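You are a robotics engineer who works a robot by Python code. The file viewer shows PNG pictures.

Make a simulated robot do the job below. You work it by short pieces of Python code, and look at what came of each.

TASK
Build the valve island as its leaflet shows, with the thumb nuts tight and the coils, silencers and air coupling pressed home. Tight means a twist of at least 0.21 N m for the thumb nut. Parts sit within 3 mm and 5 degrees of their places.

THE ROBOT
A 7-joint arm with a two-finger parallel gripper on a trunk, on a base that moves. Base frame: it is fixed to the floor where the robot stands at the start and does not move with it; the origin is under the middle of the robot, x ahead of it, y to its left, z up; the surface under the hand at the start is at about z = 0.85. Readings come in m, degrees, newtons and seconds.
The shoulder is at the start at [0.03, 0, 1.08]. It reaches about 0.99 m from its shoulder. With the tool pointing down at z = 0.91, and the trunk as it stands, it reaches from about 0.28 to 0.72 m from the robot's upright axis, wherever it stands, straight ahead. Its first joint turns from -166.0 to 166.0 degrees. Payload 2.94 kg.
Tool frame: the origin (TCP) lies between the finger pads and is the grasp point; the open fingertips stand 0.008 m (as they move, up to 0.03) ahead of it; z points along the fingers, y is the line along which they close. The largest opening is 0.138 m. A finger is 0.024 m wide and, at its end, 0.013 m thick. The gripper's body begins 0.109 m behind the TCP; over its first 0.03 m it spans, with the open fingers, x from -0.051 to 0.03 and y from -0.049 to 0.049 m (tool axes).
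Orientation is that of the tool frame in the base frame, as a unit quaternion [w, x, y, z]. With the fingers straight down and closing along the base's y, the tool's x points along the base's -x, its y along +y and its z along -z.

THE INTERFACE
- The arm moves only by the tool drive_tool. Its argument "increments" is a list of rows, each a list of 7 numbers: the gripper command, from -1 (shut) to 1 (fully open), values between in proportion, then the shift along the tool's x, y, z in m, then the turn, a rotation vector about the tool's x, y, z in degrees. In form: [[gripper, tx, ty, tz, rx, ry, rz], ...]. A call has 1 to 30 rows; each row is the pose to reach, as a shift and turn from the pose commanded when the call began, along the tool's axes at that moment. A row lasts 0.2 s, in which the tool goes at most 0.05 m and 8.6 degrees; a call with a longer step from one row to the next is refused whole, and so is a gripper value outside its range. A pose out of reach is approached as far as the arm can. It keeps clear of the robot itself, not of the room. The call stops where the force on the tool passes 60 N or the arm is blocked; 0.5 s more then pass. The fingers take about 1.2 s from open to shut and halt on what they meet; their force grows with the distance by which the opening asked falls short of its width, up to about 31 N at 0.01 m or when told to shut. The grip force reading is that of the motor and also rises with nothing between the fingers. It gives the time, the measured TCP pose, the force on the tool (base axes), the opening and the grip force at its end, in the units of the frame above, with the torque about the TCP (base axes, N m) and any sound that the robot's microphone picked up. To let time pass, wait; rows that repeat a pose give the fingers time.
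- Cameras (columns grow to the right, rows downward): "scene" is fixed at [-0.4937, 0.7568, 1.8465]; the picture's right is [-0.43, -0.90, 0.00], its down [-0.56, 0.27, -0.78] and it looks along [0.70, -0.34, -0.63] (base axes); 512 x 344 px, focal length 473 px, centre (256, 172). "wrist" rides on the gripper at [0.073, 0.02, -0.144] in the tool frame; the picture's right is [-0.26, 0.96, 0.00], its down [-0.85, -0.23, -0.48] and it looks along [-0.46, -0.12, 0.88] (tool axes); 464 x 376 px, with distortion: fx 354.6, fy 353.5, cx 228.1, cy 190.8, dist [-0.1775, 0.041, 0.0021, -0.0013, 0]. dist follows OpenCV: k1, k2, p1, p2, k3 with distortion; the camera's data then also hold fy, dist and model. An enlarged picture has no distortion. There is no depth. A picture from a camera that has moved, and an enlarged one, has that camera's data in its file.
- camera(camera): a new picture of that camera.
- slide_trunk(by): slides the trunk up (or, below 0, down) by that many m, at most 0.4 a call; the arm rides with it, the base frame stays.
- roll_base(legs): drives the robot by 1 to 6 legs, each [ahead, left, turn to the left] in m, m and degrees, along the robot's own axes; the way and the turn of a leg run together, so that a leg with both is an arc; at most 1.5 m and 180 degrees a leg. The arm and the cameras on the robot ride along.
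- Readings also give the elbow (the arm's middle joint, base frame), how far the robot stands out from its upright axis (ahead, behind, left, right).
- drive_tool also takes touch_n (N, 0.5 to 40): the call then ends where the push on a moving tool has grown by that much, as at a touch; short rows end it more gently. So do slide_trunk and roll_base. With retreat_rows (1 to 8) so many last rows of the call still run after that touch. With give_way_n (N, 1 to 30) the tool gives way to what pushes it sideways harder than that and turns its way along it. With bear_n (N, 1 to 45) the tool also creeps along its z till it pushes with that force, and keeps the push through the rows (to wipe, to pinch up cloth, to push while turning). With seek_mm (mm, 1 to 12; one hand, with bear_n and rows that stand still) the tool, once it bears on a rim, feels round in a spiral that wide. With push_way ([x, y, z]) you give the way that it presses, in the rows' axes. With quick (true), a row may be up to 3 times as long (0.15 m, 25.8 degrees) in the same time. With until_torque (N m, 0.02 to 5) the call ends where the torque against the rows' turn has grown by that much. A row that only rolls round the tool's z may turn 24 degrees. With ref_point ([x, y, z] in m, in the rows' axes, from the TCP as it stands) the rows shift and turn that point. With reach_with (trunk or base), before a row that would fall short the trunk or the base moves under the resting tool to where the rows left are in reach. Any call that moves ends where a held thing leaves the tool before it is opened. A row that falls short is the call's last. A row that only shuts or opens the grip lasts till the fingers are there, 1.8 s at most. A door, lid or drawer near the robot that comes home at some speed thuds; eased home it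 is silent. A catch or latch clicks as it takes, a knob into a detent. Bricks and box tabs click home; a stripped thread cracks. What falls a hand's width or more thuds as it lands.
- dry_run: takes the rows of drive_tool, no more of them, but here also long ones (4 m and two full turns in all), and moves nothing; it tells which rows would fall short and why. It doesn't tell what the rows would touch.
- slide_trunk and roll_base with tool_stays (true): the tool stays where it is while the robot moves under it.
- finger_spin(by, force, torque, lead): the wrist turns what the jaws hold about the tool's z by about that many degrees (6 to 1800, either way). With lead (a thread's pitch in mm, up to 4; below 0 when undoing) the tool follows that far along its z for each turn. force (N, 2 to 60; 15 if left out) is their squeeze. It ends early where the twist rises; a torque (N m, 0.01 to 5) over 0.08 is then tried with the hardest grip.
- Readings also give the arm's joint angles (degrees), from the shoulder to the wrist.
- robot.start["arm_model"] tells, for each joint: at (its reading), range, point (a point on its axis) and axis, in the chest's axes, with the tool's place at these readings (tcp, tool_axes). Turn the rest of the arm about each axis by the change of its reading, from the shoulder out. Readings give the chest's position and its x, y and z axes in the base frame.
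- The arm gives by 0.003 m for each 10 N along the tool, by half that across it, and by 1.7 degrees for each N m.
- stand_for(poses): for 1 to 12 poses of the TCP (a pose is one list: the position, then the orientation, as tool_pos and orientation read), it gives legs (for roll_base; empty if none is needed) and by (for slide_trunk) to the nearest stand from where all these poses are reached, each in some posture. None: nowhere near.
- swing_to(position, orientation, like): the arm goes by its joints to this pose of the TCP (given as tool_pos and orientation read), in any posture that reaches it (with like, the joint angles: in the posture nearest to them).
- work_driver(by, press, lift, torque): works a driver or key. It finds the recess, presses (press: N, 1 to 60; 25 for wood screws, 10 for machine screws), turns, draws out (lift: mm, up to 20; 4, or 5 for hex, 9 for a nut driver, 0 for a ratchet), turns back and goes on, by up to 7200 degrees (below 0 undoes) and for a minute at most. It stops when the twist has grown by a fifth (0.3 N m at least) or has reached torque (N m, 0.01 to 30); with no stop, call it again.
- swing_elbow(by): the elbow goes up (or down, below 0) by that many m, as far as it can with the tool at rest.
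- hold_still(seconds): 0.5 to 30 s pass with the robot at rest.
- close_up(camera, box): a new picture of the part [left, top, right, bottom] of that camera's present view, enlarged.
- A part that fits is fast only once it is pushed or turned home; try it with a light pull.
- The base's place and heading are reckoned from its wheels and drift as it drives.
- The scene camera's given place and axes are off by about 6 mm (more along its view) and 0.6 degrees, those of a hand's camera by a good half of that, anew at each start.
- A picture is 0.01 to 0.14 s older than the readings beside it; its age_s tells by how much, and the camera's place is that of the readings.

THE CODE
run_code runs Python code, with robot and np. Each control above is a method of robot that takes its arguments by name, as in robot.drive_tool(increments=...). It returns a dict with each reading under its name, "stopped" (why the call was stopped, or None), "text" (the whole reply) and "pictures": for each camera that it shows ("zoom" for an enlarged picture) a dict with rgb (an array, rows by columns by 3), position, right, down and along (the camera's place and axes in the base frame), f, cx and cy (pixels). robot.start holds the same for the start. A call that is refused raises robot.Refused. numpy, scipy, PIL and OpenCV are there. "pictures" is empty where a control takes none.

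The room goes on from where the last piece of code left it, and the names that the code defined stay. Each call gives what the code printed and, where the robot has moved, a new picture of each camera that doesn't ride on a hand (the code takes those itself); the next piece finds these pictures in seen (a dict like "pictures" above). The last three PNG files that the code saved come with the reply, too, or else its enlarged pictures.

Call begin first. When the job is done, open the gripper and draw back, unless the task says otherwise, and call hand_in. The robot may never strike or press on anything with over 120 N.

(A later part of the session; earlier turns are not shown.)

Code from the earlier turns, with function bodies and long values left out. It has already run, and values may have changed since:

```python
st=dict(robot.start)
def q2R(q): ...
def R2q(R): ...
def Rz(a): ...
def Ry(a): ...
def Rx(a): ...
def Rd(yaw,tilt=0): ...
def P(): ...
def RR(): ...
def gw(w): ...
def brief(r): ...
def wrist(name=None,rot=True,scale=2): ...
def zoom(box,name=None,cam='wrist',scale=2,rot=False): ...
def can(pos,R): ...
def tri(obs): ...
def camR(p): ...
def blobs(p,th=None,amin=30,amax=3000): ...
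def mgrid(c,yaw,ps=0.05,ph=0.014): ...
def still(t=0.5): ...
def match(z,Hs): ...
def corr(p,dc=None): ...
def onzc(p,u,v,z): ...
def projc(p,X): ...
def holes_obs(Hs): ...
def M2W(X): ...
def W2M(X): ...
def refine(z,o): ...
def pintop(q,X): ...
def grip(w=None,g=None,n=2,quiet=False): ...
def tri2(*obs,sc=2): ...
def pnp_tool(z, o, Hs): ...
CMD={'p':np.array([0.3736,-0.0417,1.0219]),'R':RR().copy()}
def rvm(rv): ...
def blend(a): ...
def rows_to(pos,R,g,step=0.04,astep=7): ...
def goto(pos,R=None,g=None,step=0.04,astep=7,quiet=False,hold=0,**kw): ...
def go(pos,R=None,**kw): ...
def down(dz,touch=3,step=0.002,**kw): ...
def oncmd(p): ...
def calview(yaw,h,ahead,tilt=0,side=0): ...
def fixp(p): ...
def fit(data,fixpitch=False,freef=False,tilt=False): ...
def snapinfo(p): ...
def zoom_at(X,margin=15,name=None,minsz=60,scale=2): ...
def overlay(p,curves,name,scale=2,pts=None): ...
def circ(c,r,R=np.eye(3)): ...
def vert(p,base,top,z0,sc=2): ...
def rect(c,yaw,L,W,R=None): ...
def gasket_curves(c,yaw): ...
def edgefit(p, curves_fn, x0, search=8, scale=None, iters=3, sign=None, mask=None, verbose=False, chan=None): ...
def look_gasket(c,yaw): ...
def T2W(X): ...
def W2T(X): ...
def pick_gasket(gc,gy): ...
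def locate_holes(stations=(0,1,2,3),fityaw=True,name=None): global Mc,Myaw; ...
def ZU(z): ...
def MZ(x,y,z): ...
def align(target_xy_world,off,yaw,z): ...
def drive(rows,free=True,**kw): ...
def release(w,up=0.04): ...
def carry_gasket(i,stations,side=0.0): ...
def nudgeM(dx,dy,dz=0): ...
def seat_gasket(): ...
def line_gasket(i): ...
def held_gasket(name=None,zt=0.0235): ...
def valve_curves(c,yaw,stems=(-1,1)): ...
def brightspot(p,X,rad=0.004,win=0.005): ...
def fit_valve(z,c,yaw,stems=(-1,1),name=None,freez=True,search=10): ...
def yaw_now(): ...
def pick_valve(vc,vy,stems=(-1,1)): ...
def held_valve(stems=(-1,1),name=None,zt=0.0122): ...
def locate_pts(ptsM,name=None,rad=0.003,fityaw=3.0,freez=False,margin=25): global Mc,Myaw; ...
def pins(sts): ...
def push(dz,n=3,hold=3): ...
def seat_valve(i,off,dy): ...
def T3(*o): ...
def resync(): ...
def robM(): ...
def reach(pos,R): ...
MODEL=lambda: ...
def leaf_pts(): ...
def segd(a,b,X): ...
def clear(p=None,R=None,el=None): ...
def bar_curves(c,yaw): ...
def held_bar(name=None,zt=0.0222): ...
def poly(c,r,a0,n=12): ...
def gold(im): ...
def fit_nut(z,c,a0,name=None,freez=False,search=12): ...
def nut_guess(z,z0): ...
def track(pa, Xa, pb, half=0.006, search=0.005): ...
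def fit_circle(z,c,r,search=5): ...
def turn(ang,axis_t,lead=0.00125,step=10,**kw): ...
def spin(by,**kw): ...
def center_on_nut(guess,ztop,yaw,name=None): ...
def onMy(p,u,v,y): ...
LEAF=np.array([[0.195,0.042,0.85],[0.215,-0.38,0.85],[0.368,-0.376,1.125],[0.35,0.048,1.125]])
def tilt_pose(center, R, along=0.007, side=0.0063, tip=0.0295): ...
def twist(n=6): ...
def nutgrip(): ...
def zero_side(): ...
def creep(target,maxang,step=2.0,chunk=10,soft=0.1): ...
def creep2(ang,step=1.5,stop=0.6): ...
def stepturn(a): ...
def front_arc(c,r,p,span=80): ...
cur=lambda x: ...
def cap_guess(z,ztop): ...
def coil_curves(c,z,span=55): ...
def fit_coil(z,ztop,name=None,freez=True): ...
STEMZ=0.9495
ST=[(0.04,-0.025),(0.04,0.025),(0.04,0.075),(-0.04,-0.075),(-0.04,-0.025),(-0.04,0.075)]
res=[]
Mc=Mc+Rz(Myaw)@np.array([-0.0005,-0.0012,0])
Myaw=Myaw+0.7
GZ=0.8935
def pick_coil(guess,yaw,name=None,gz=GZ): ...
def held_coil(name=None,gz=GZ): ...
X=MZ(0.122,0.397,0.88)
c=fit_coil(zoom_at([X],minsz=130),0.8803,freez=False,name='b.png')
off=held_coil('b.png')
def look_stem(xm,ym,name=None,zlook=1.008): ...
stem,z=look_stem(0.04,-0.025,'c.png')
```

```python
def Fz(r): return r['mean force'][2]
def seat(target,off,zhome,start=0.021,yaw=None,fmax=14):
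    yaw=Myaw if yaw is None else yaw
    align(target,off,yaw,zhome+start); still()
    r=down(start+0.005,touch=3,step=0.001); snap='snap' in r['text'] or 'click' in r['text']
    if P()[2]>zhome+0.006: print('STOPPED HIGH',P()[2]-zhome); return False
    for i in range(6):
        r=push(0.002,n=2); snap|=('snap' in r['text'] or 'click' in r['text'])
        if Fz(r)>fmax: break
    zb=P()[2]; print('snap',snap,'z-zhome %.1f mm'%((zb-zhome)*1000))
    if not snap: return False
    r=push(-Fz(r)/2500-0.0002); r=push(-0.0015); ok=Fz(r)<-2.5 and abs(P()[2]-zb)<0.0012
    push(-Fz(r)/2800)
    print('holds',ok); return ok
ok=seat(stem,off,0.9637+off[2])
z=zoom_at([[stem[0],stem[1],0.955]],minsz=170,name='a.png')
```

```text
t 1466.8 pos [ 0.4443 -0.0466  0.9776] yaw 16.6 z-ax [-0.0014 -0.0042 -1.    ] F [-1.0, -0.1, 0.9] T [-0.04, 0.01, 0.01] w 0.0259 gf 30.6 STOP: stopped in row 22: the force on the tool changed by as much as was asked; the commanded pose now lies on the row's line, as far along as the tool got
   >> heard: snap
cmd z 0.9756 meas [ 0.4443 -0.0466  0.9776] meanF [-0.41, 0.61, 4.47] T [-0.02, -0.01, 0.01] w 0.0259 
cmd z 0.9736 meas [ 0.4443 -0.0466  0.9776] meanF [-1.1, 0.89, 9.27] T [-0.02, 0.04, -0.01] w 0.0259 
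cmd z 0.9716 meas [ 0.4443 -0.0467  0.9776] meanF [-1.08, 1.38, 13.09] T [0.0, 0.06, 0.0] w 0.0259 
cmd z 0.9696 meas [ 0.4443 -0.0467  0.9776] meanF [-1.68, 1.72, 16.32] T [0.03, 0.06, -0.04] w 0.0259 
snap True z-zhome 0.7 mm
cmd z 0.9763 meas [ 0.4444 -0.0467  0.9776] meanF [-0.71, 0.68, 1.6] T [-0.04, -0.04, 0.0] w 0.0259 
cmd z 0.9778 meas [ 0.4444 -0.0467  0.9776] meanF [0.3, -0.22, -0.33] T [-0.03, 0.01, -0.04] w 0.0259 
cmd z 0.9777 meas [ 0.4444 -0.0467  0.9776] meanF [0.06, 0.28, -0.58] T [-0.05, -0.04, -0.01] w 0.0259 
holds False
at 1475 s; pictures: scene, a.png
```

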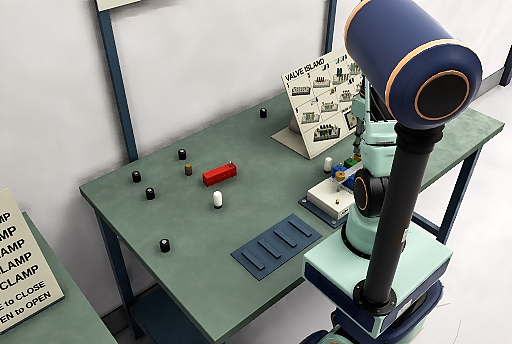

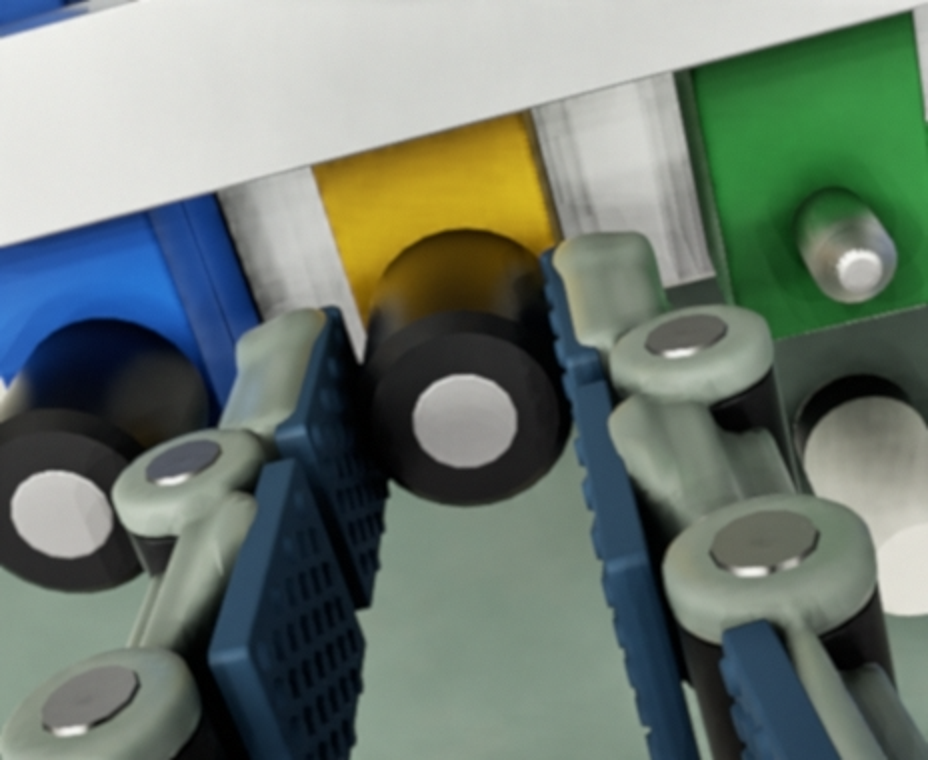

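```python
def pulltest(z0):
    zb=P()[2]
    r=push(CMD['p'][2]-(z0+0.002)); 
    if Fz(r)>-3 and abs(P()[2]-zb)<0.0012: r=push(-0.001)
    ok=Fz(r)<-2.5 and abs(P()[2]-zb)<0.0012
    push(CMD['p'][2]-z0); print('holds',ok); return ok
def seat(target,off,zhome,start=0.021,yaw=None,fmax=12):
    yaw=Myaw if yaw is None else yaw
    align(target,off,yaw,zhome+start); still()
    r=down(start+0.005,touch=3,step=0.001); snap='snap' in r['text'] or 'click' in r['text']
    if P()[2]>zhome+0.006: print('STOPPED HIGH',P()[2]-zhome); return False
    for i in range(6):
        r=push(0.002,n=2); snap|=('snap' in r['text'] or 'click' in r['text'])
        if Fz(r)>fmax: break
    zb=P()[2]; print('snap',snap,'z-zhome %.1f mm'%((zb-zhome)*1000))
    if not snap: return False
    return pulltest(zb)
if pulltest(0.9776):
    release(0.033,up=0.06); still(); wrist('a.png')
```

```text
cmd z 0.9796 meas [ 0.4444 -0.0467  0.9776] meanF [-0.3, 0.3, -6.32] T [-0.05, -0.02, 0.0] w 0.0259 
cmd z 0.9776 meas [ 0.4444 -0.0467  0.9776] meanF [-0.41, 0.41, -3.4] T [-0.07, -0.01, -0.04] w 0.0259 
holds True
at 1481 s; pictures: scene, a.png
```

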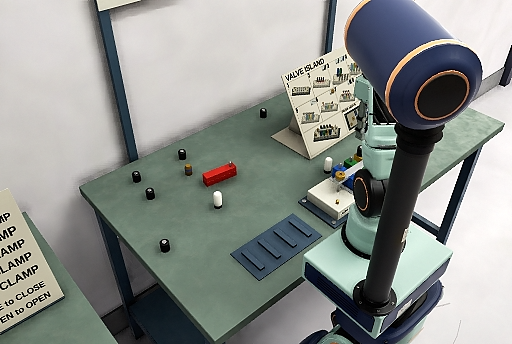

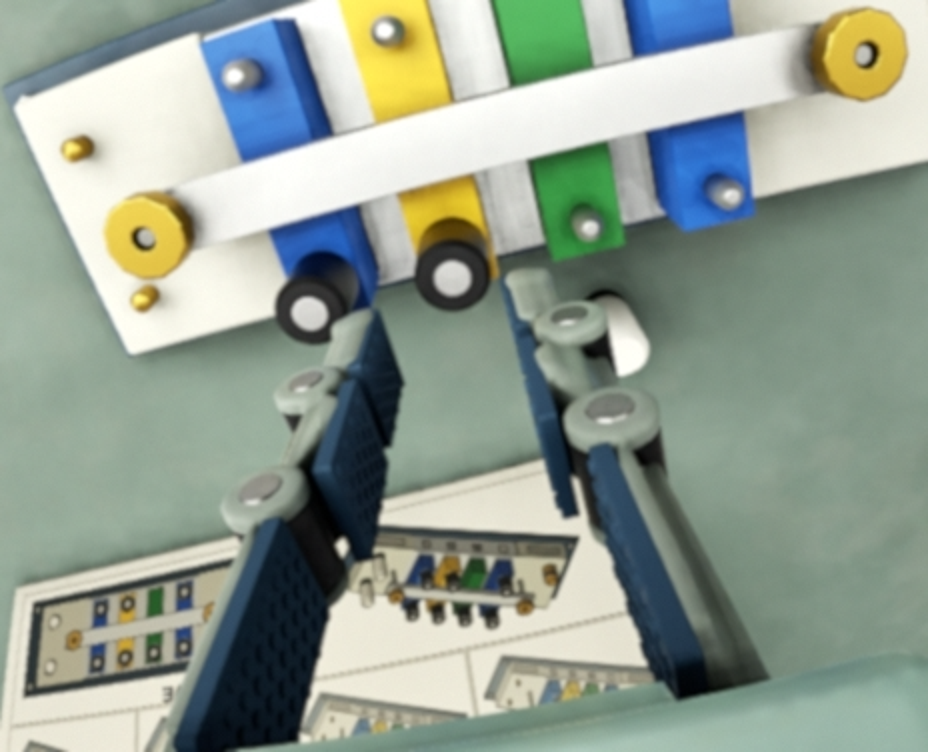

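```python
def find_coil(xm,ym,name=None,zl=1.04):
    go(MZ(xm,ym,zl),Rd(Myaw),g=gw(0.05),quiet=True); still()
    c=fit_coil(zoom_at([MZ(xm,ym,0.875)],minsz=130),0.8803,freez=False,name=name); print('coil M',W2M(c)[:2].round(4)); return c
c=find_coil(0.185,0.623)
pick_coil(c,Myaw,'a.png'); off=held_coil('b.png')
go(ZU(1.04),quiet=True)
stem,z=look_stem(0.04,0.025,'c.png')
```

```text
fit [0.4025 0.6157 0.8803] n 85 / 85 inl 85 med 0.24
coil M [0.1868 0.6232]
fit [0.4034 0.6156 0.8803] n 85 / 85 inl 85 med 0.24
fit [0.404  0.6148 0.8803] n 85 / 85 inl 84 med 0.25
t 1491.6 pos [0.4034 0.6152 0.8939] yaw 16.6 z-ax [ 0.0003 -0.002  -1.    ] F [0.1, -0.2, 0.3] T [-0.03, 0.01, 0.0] w 0.0259 gf 30.8  
fit [0.4044 0.6146 0.9163] n 83 / 85 inl 80 med 0.27
in hand [-0.4682 -0.2798 13.9418]
stem [40.2096 23.9886] r 2.38 spot diff [-0.1   0.04] P-CMD [-0.6  1.1  0. ]
at 1500 s; pictures: scene, a.png, b.png, c.png
```

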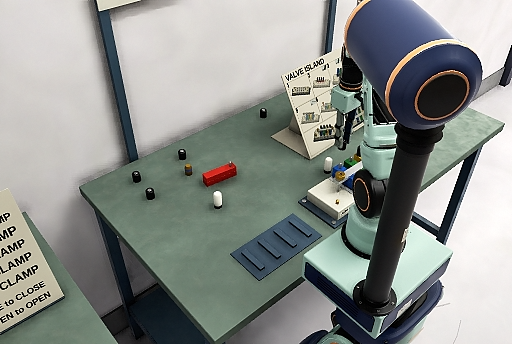

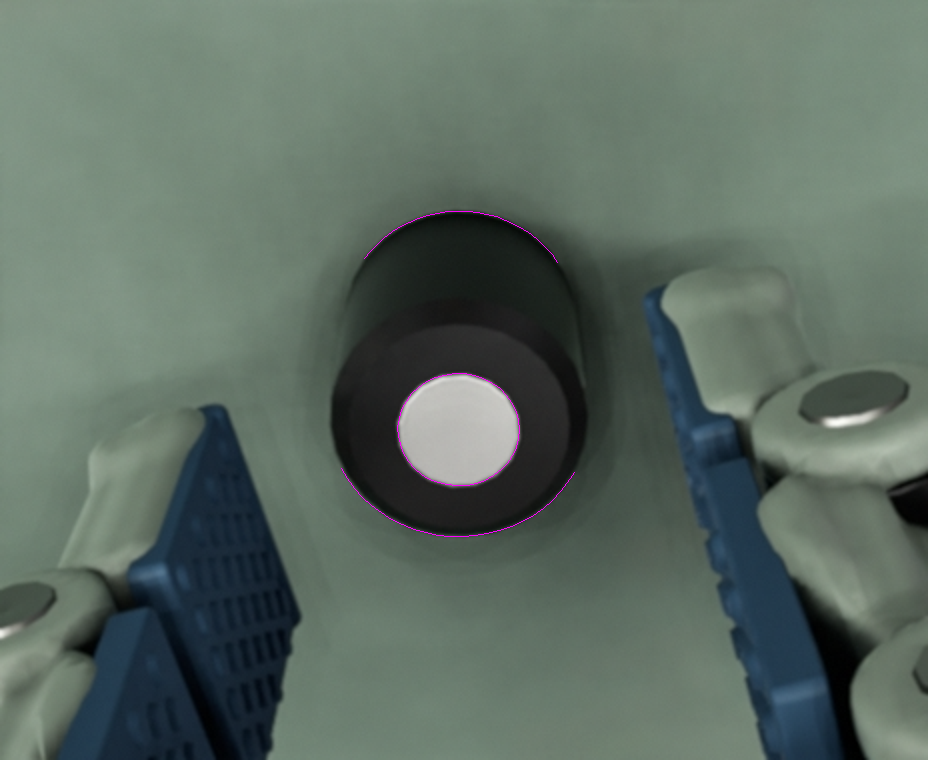

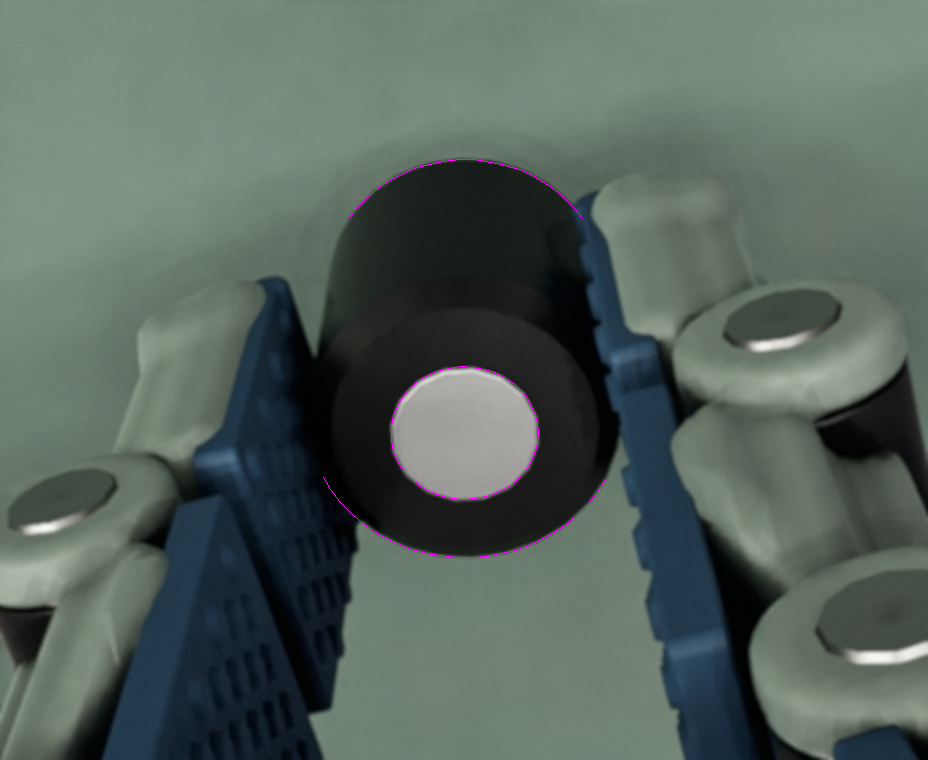

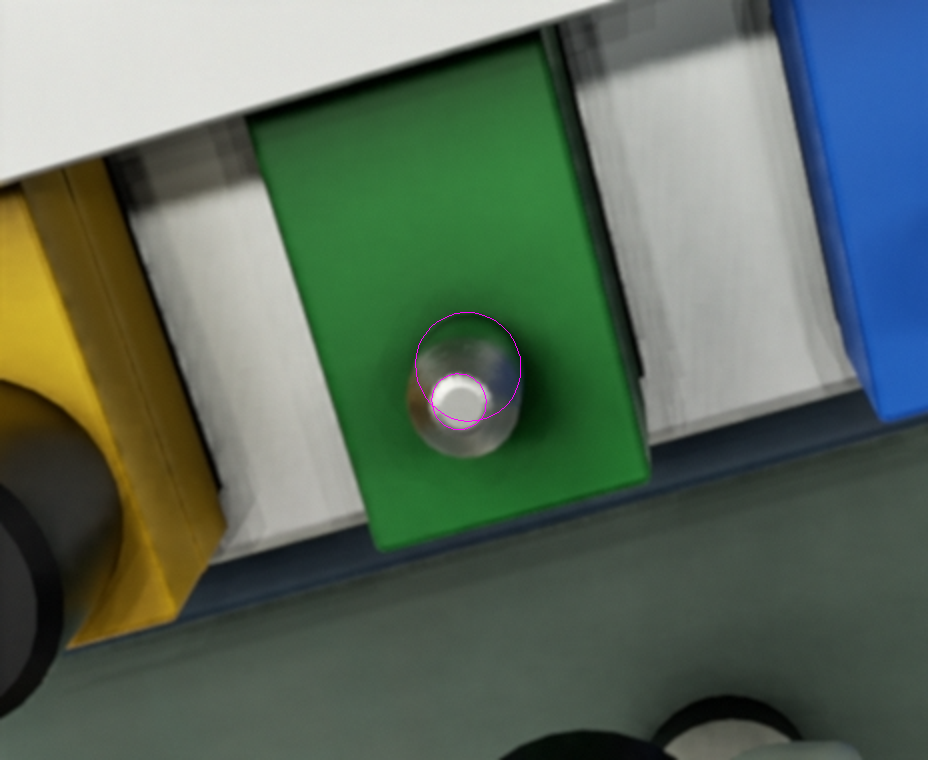

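```python
ok=seat(stem,off,0.9637+off[2])
if ok:
    release(0.033,up=0.06); still(); wrist('a.png')
for xm,ym in [(0.395,0.540),(0.493,0.529),(0.495,0.353)]:
    for t in (0,10,15,20,25):
        az=np.degrees(np.arctan2(ym-0.292,xm+0.242))
        print((xm,ym),t,round(az),[reach(MZ(xm,ym,zz),Rd(Myaw+az,t))[:60] for zz in (0.89,0.96)])
```

```text
t 1507.2 pos [0.4309 0.0009 0.9789] yaw 16.6 z-ax [ 0.0023 -0.0017 -1.    ] F [0.6, 0.6, -0.1] T [0.01, -0.01, 0.0] w 0.0259 gf 30.6 STOP: stopped in row 22: the force on the tool changed by as much as was asked; the commanded pose now lies on the row's line, as far along as the tool got
   >> heard: snap
cmd z 0.9769 meas [0.4308 0.0009 0.9789] meanF [0.88, 2.78, 5.63] T [0.04, 0.0, 0.03] w 0.0259 
cmd z 0.9749 meas [0.4308 0.0009 0.9789] meanF [0.46, 2.99, 10.12] T [0.03, 0.06, -0.01] w 0.0259 
cmd z 0.9729 meas [0.4308 0.0009 0.9789] meanF [-0.13, 3.09, 14.81] T [0.08, 0.05, -0.02] w 0.0259 
snap True z-zhome 1.3 mm
cmd z 0.9809 meas [0.4308 0.0009 0.9789] meanF [1.68, 1.99, -5.51] T [0.03, -0.11, 0.0] w 0.0259 
cmd z 0.9789 meas [0.4308 0.0009 0.9789] meanF [1.37, 2.5, 0.34] T [0.06, -0.01, -0.02] w 0.0259 
holds True
(0.395, 0.54) 0 21 ['every row is in reach', 'every row is in reach']
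(0.395, 0.54) 10 21 ['every row is in reach', 'every row is in reach']
(0.395, 0.54) 15 21 ['every row is in reach', 'every row is in reach']
(0.395, 0.54) 20 21 ['every row is in reach', 'every row is in reach']
(0.395, 0.54) 25 21 ['every row is in reach', 'every row is in reach']
(0.493, 0.529) 0 18 ['would fall short: row 7 (row 7: the arm is stretched; short ', 'would fall short: row 7 (row 7: the arm is stretched; short ']
(0.493, 0.529) 10 18 ['would fall short: row 7 (row 7: the arm is stretched; short ', 'would fall short: row 7 (row 7: the arm is stretched; short ']
(0.493, 0.529) 15 18 ['every row is in reach', 'every row is in reach']
(0.493, 0.529) 20 18 ['every row is in reach', 'every row is in reach']
(0.493, 0.529) 25 18 ['every row is in reach', 'every row is in reach']
(0.495, 0.353) 0 5 ['would fall short: row 6 (row 6: the arm is stretched; short ', 'would fall short: row 6 (row 6: the arm is stretched; short ']
(0.495, 0.353) 10 5 ['every row is in reach', 'every row is in reach']
(0.495, 0.353) 15 5 ['every row is in reach', 'every row is in reach']
(0.495, 0.353) 20 5 ['every row is in reach', 'every row is in reach']
(0.495, 0.353) 25 5 ['every row is in reach', 'every row is in reach']
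at 1516 s; pictures: scene, a.png
```

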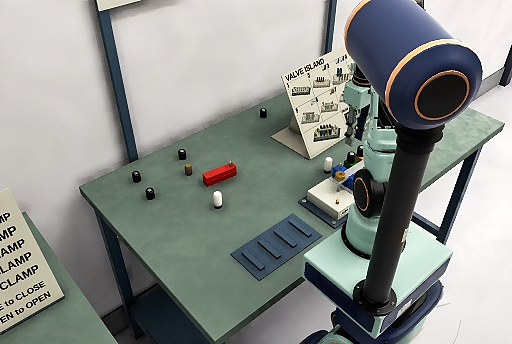

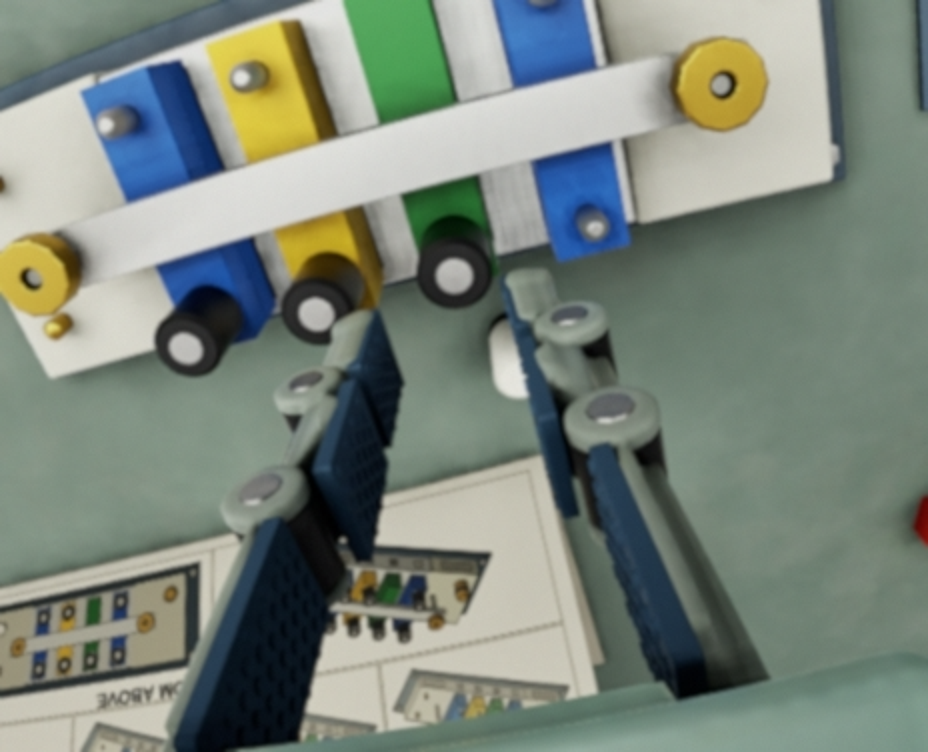

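```python
go(MZ(0.10,0.30,1.05),quiet=True)
c=find_coil(0.395,0.540,zl=1.0)
wrist('a.png')
pick_coil(c,Myaw); off=held_coil('b.png')
go(ZU(1.04),quiet=True)
go(MZ(0.10,0.30,1.04),quiet=True)
stem,z=look_stem(0.04,0.075,'c.png')
```

```text
fit [0.6282 0.5941 0.8803] n 85 / 85 inl 85 med 0.24
coil M [0.397  0.5385]
fit [0.6283 0.5944 0.8803] n 85 / 85 inl 85 med 0.26
fit [0.6292 0.5947 0.8803] n 85 / 85 inl 84 med 0.24
t 1527.5 pos [0.6286 0.5938 0.8943] yaw 16.4 z-ax [ 0.  0. -1.] F [-0.3, -0.6, 0.3] T [0.02, 0.0, -0.03] w 0.026 gf 30.9  
fit [0.6291 0.5944 0.917 ] n 84 / 85 inl 82 med 0.29
in hand [ 0.123  -0.2993 13.1476]
stem [41.412  74.6871] r 2.4 spot diff [-0.17  0.11] P-CMD [ 0.2  0.3 -0.6]
at 1536 s; pictures: scene, a.png, b.png, c.png
```

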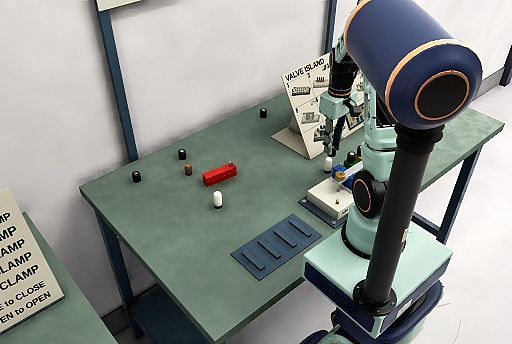

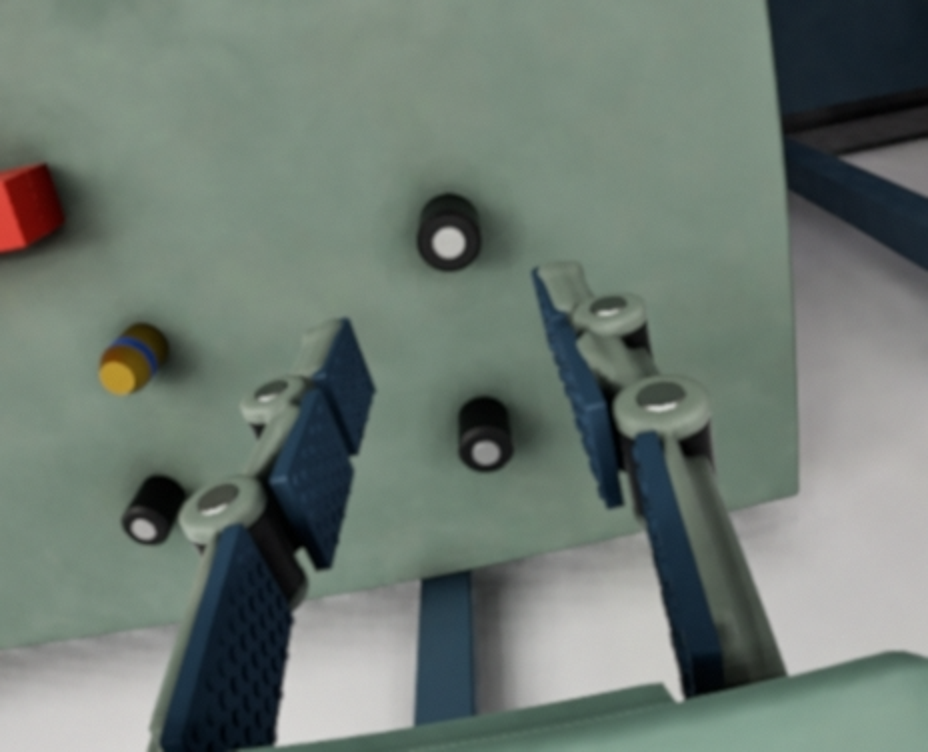

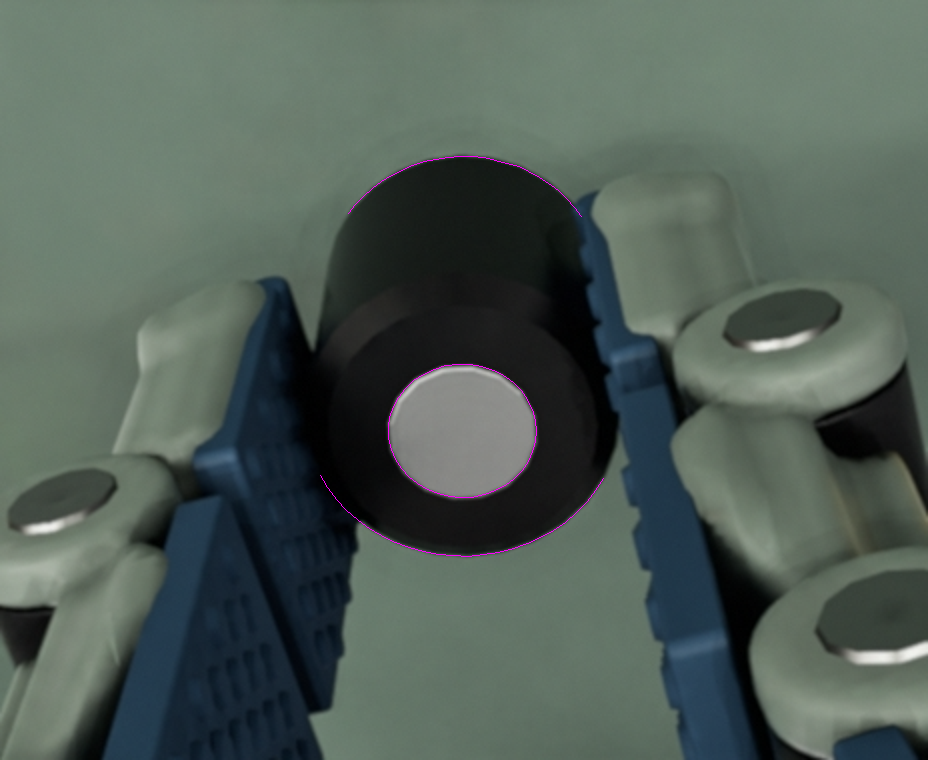

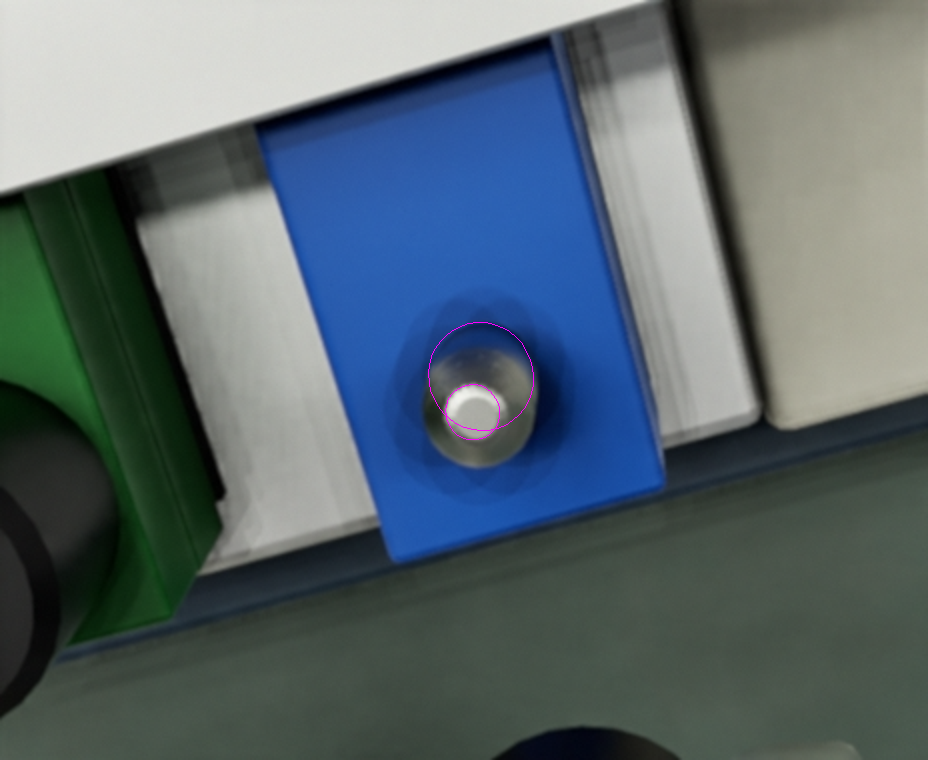

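```python
BY=Rz(Myaw)@np.array([0,0.0003,0])
ok=seat(stem+BY,off,0.9643+off[2])
if ok:
    release(0.033,up=0.06); still(); wrist('a.png')
print(LEAF)
```

```text
t 1544.0 pos [0.4176 0.0492 0.977 ] yaw 16.4 z-ax [ 0.  0. -1.] F [0.2, 1.2, -0.3] T [-0.07, -0.01, 0.0] w 0.026 gf 30.6 STOP: stopped in row 23: the force on the tool changed by as much as was asked; the commanded pose now lies on the row's line, as far along as the tool got
   >> heard: snap
cmd z 0.9750 meas [0.4176 0.0492 0.977 ] meanF [-0.96, 0.53, 5.08] T [-0.03, 0.02, -0.01] w 0.026 
cmd z 0.9730 meas [0.4176 0.0492 0.977 ] meanF [-0.98, 0.61, 9.78] T [-0.02, 0.09, -0.01] w 0.026 
cmd z 0.9710 meas [0.4177 0.0491 0.977 ] meanF [-3.19, 1.62, 15.91] T [0.02, 0.09, 0.0] w 0.026 
snap True z-zhome -0.4 mm
cmd z 0.9790 meas [0.4177 0.0491 0.9771] meanF [-0.07, 0.59, -6.21] T [-0.06, -0.02, -0.03] w 0.026 
cmd z 0.9770 meas [0.4177 0.0491 0.977 ] meanF [-0.85, 0.48, -0.99] T [-0.04, 0.0, 0.02] w 0.026 
holds True
[[ 0.195  0.042  0.85 ]
 [ 0.215 -0.38   0.85 ]
 [ 0.368 -0.376  1.125]
 [ 0.35   0.048  1.125]]
at 1553 s; pictures: scene, a.png
```

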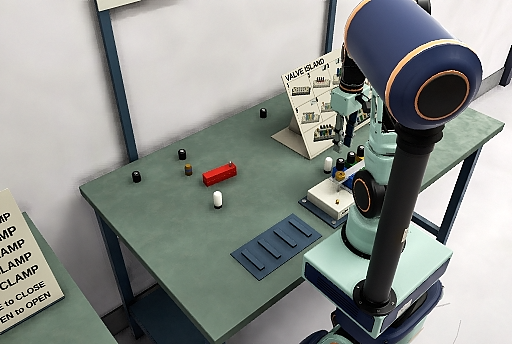

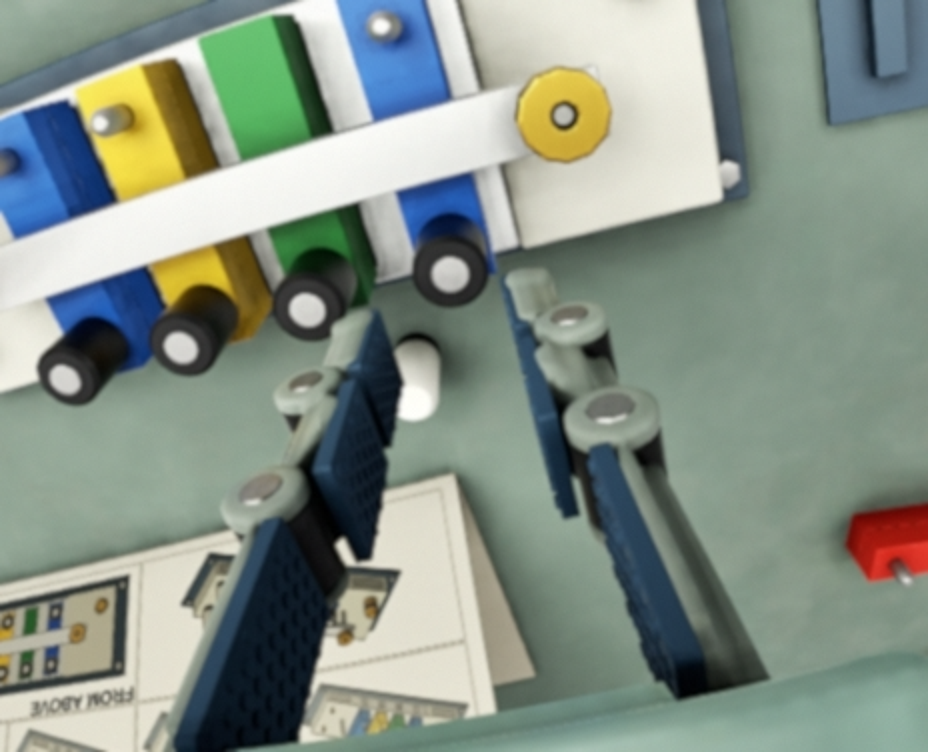

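```python
go(MZ(0.10,0.30,1.05),quiet=True)
Rt=Rd(Myaw+15,18); cg=MZ(0.495,0.528,0.865)
pg=tilt_pose(cg,Rt,along=0.004,side=0)
go(pg-0.09*Rt[:,2],Rt,g=gw(0.05),quiet=True); still()
c=fit_coil(zoom_at([cg+[0,0,0.005]],minsz=130),0.8803,freez=False); print(W2M(c))
cg=c-[0,0,0.015]; pg=tilt_pose(cg,Rt,along=0.004,side=0)
print(reach(pg,Rt))
go(pg-0.035*Rt[:,2],Rt,g=gw(0.044),quiet=True,step=0.01,hold=1); still()
c=fit_coil(zoom_at([cg+[0,0,0.005]],minsz=130),0.8803,freez=False,name='a.png'); print(W2M(c)); wrist('b.png')
```

```text
fit [0.7259 0.6142 0.8803] n 85 / 85 inl 81 med 0.27
[ 0.4965  0.53   -0.0134]
every row is in reach
fit [0.7264 0.6143 0.8803] n 85 / 85 inl 82 med 0.26
[ 0.497   0.53   -0.0134]
at 1560 s; pictures: scene, a.png, b.png
```

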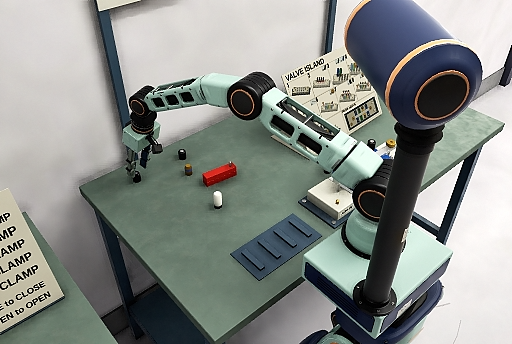

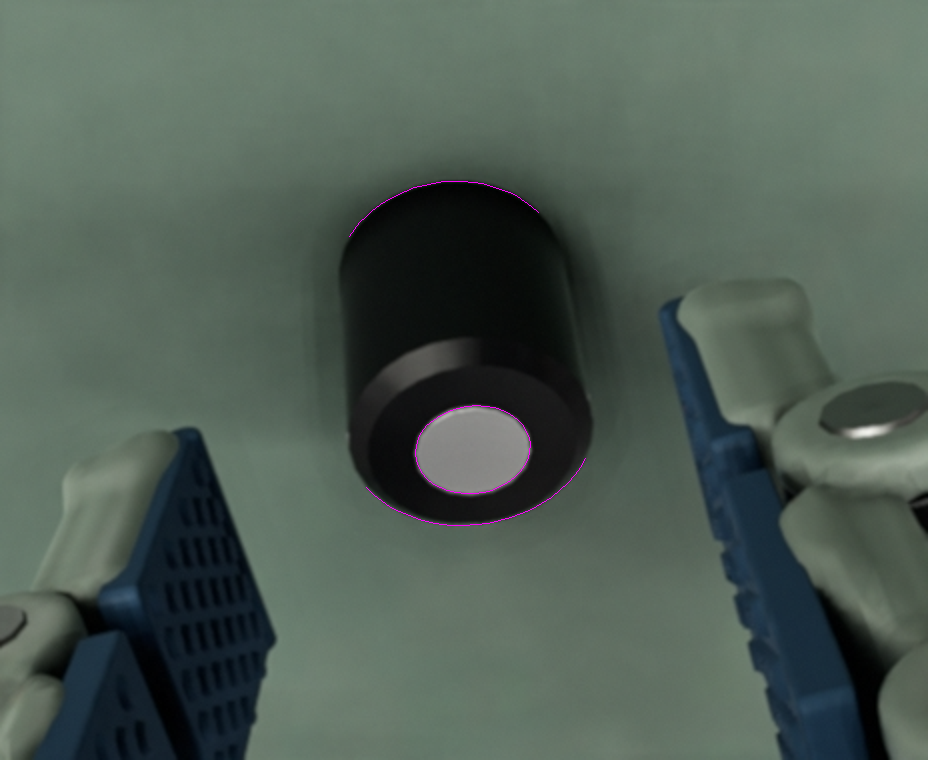

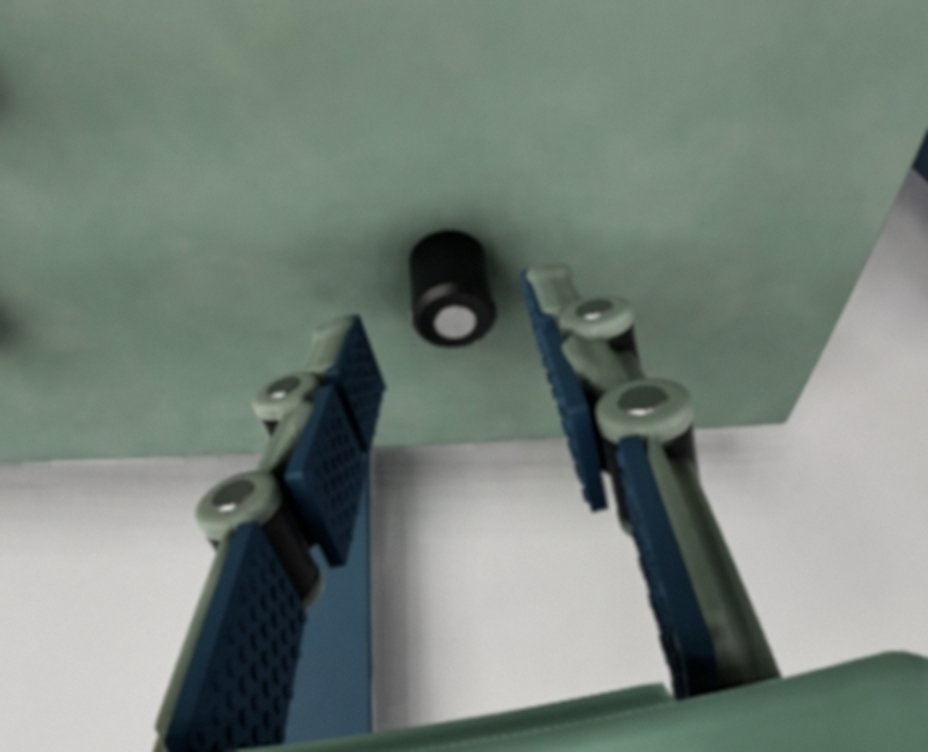

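```python
def tilted_grab(c,Rt,along=0.004,side=0.0):
    cg=c-[0,0,0.015]; pg=tilt_pose(cg,Rt,along=along,side=side)
    r=goto(pg,Rt,step=0.004,touch_n=3,quiet=True)
    if r['stopped']: raise RuntimeError('touch')
    grip(0.030,quiet=True); grip(0.014,n=3)
    assert 0.023<st['gripper_width']<0.028
    return pg-cg
def stage(xm,ym,dpg,Rt,name=None,back=0.05):
    p=MZ(xm,ym,0.865)+dpg
    go([p[0],p[1],CMD['p'][2]],Rt,quiet=True); go(p+[0,0,0.012],Rt,quiet=True,step=0.015,hold=1); still()
    r=down(0.018,touch=1.5,step=0.001)
    assert r['stopped']
    still(); print('F',st.get('mean force'),'dz',P()[2]-p[2])
    grip(0.045,quiet=True); go(CMD['p']-back*Rt[:,2],quiet=True,step=0.01); still()
    c=fit_coil(zoom_at([MZ(xm,ym,0.87)],minsz=130),0.8803,freez=False,name=name); print(W2M(c)); return c
dpg=tilted_grab(c,Rt)
go(ZU(0.96),step=0.01,quiet=True); still(); zoom_at([T2W([0,0,0.022])],minsz=130,name='a.png')
c=stage(0.22,0.56,dpg,Rt,'b.png')
```

```text
t 1564.4 pos [0.7198 0.609  0.8889] yaw 31.7 z-ax [ 0.2684  0.1604 -0.9498] F [-0.2, -0.3, 0.9] T [-0.01, -0.01, -0.01] w 0.0259 gf 30.4  
t 1573.5 pos [0.4471 0.5591 0.8891] yaw 31.8 z-ax [ 0.2678  0.1628 -0.9496] F [-0.1, -1.1, 0.5] T [0.01, 0.0, -0.04] w 0.0259 gf 30.6 STOP: stopped in row 13: the force on the tool changed by as much as was asked; the commanded pose now lies on the row's line, as far along as the tool got
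F [0.0, 0.03, 0.11] dz -0.00015194116552641468
fit [0.4526 0.5647 0.8803] n 85 / 85 inl 85 med 0.26
[ 0.2204  0.5601 -0.0134]
at 1577 s; pictures: scene, a.png, b.png
```

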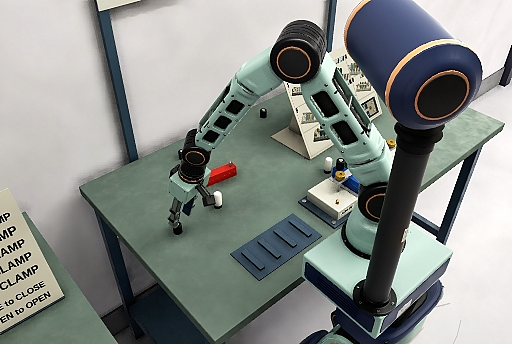

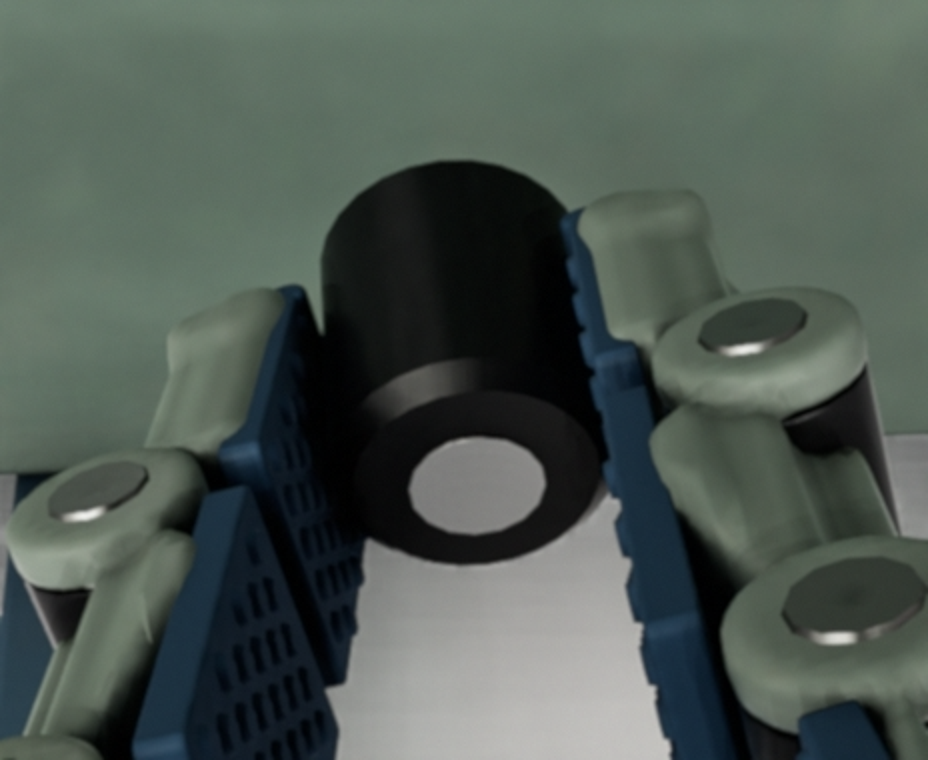

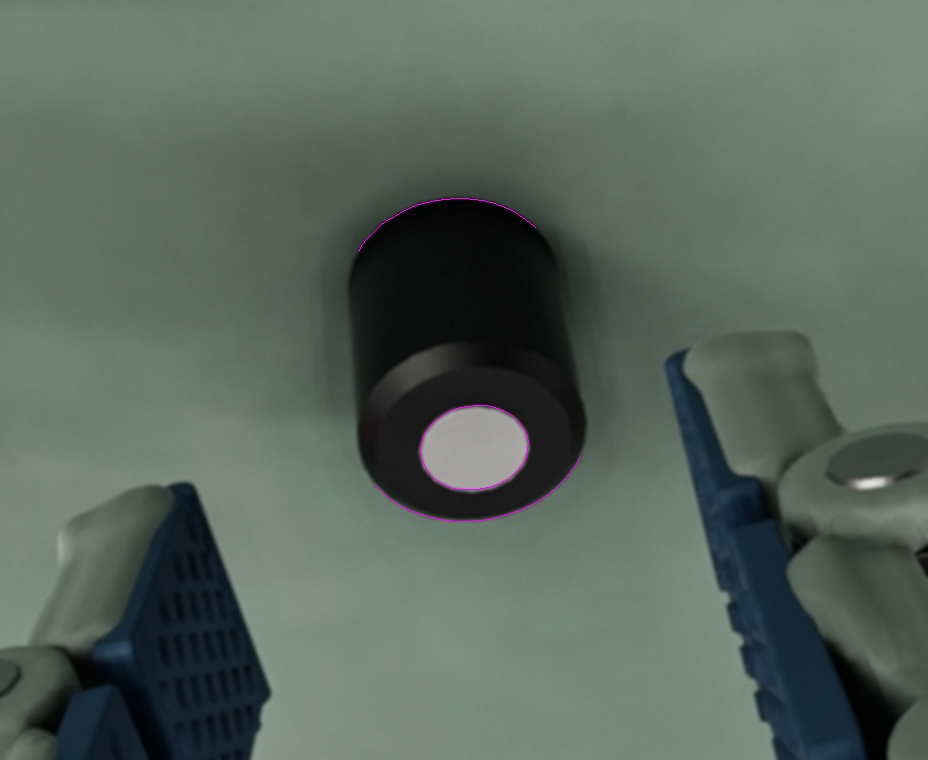

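```python
go(ZU(0.95),quiet=True)
pick_coil(c,Myaw); off=held_coil('b.png')
go(ZU(1.04),quiet=True)
go(MZ(0.08,0.20,1.04),quiet=True)
print(reach(MZ(-0.04,-0.075,0.975),Rd(Myaw)))
stem,z=look_stem(-0.04,-0.075,'c.png')
```

```text
fit [0.4532 0.5639 0.8803] n 85 / 85 inl 83 med 0.25
fit [0.4522 0.5646 0.8803] n 85 / 85 inl 84 med 0.26
t 1584.3 pos [0.4541 0.5651 0.8924] yaw 16.4 z-ax [ 0.0057  0.0028 -1.    ] F [0.5, -0.4, -0.3] T [0.03, 0.01, 0.0] w 0.0258 gf 31.0  
fit [0.4517 0.5641 0.9171] n 82 / 85 inl 78 med 0.28
in hand [ 0.5397 -0.221  12.6171]
every row is in reach
stem [-42.1776 -73.2099] r 2.37 spot diff [-0.1  -1.13] P-CMD [ 1.5 -0.9  0.5]
at 1593 s; pictures: scene, b.png, c.png
```

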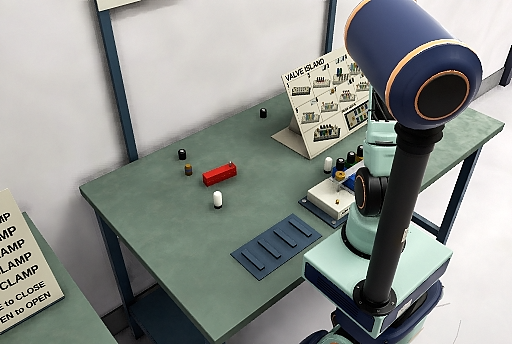

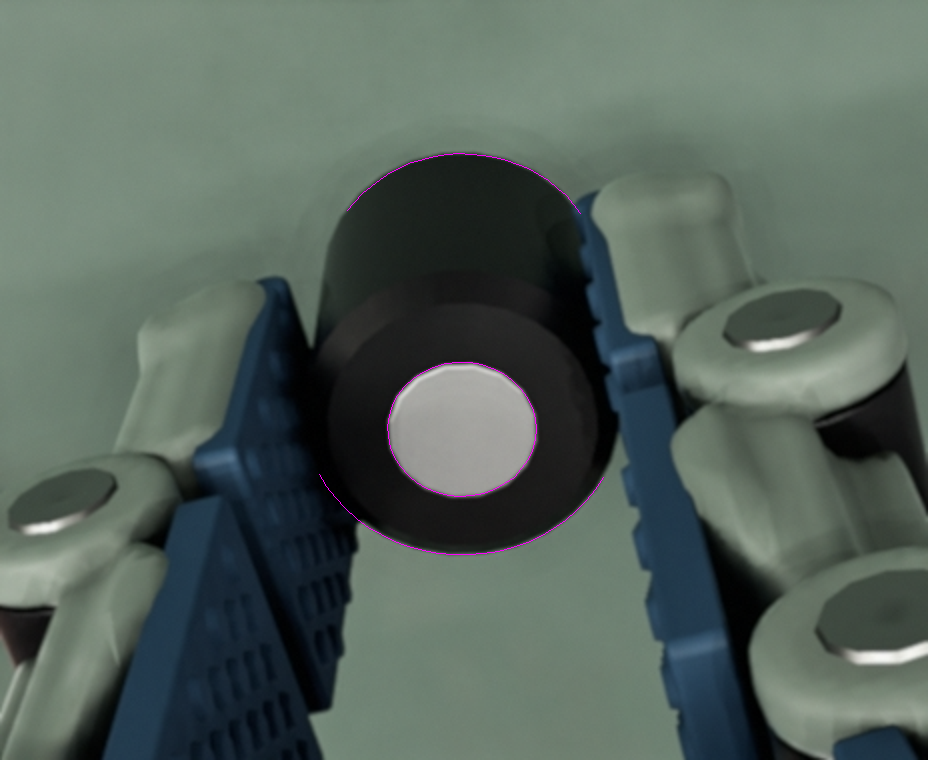

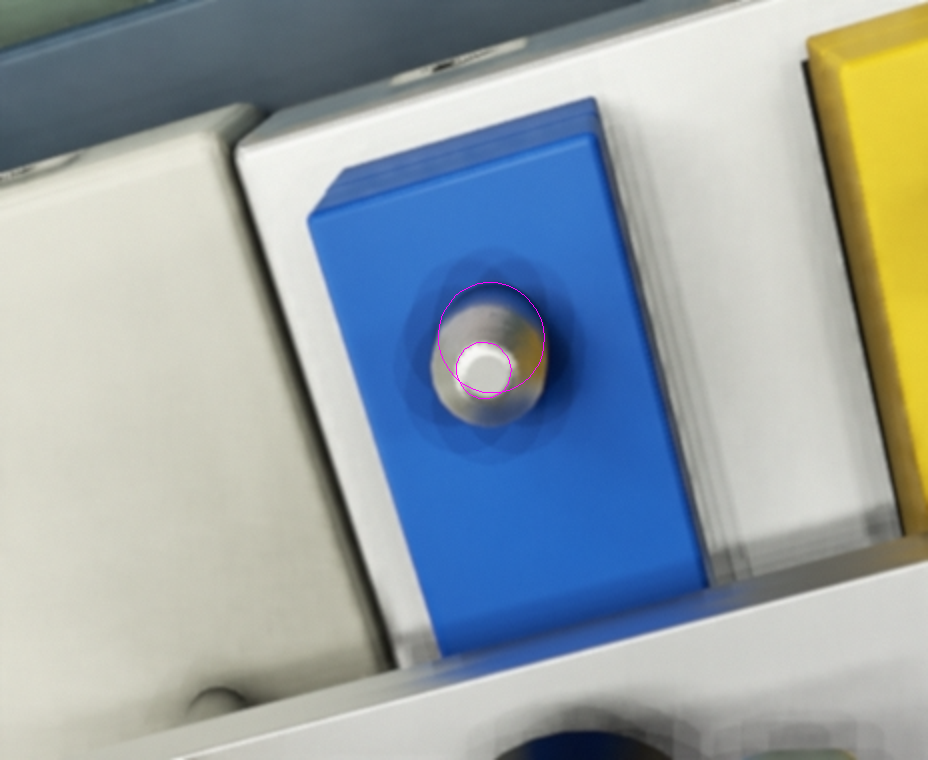

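```python
ok=seat(stem+BY,off,0.9643+off[2])
if ok:
    release(0.033,up=0.06); still(); wrist('a.png')
```

```text
t 1601.2 pos [ 0.3834 -0.1164  0.9768] yaw 16.4 z-ax [ 0.0034  0.0045 -1.    ] F [0.8, 0.8, -0.1] T [0.08, 0.0, -0.02] w 0.0258 gf 30.5 STOP: stopped in row 24: the force on the tool changed by as much as was asked; the commanded pose now lies on the row's line, as far along as the tool got
   >> heard: snap
cmd z 0.9748 meas [ 0.3834 -0.1164  0.9768] meanF [-0.15, 0.65, 4.85] T [0.07, 0.04, 0.02] w 0.0258 
cmd z 0.9728 meas [ 0.3834 -0.1165  0.9768] meanF [0.31, 2.54, 7.27] T [0.13, 0.04, 0.01] w 0.0258 
cmd z 0.9708 meas [ 0.3834 -0.1163  0.9768] meanF [0.03, 2.43, 13.54] T [0.2, 0.04, -0.02] w 0.0258 
snap True z-zhome -0.1 mm
cmd z 0.9788 meas [ 0.3834 -0.1164  0.9768] meanF [1.53, 1.82, -5.25] T [0.14, -0.09, 0.0] w 0.0258 
cmd z 0.9768 meas [ 0.3834 -0.1164  0.9768] meanF [0.74, 2.31, -0.16] T [0.09, -0.03, 0.0] w 0.0258 
holds True
at 1610 s; pictures: scene, a.png
```

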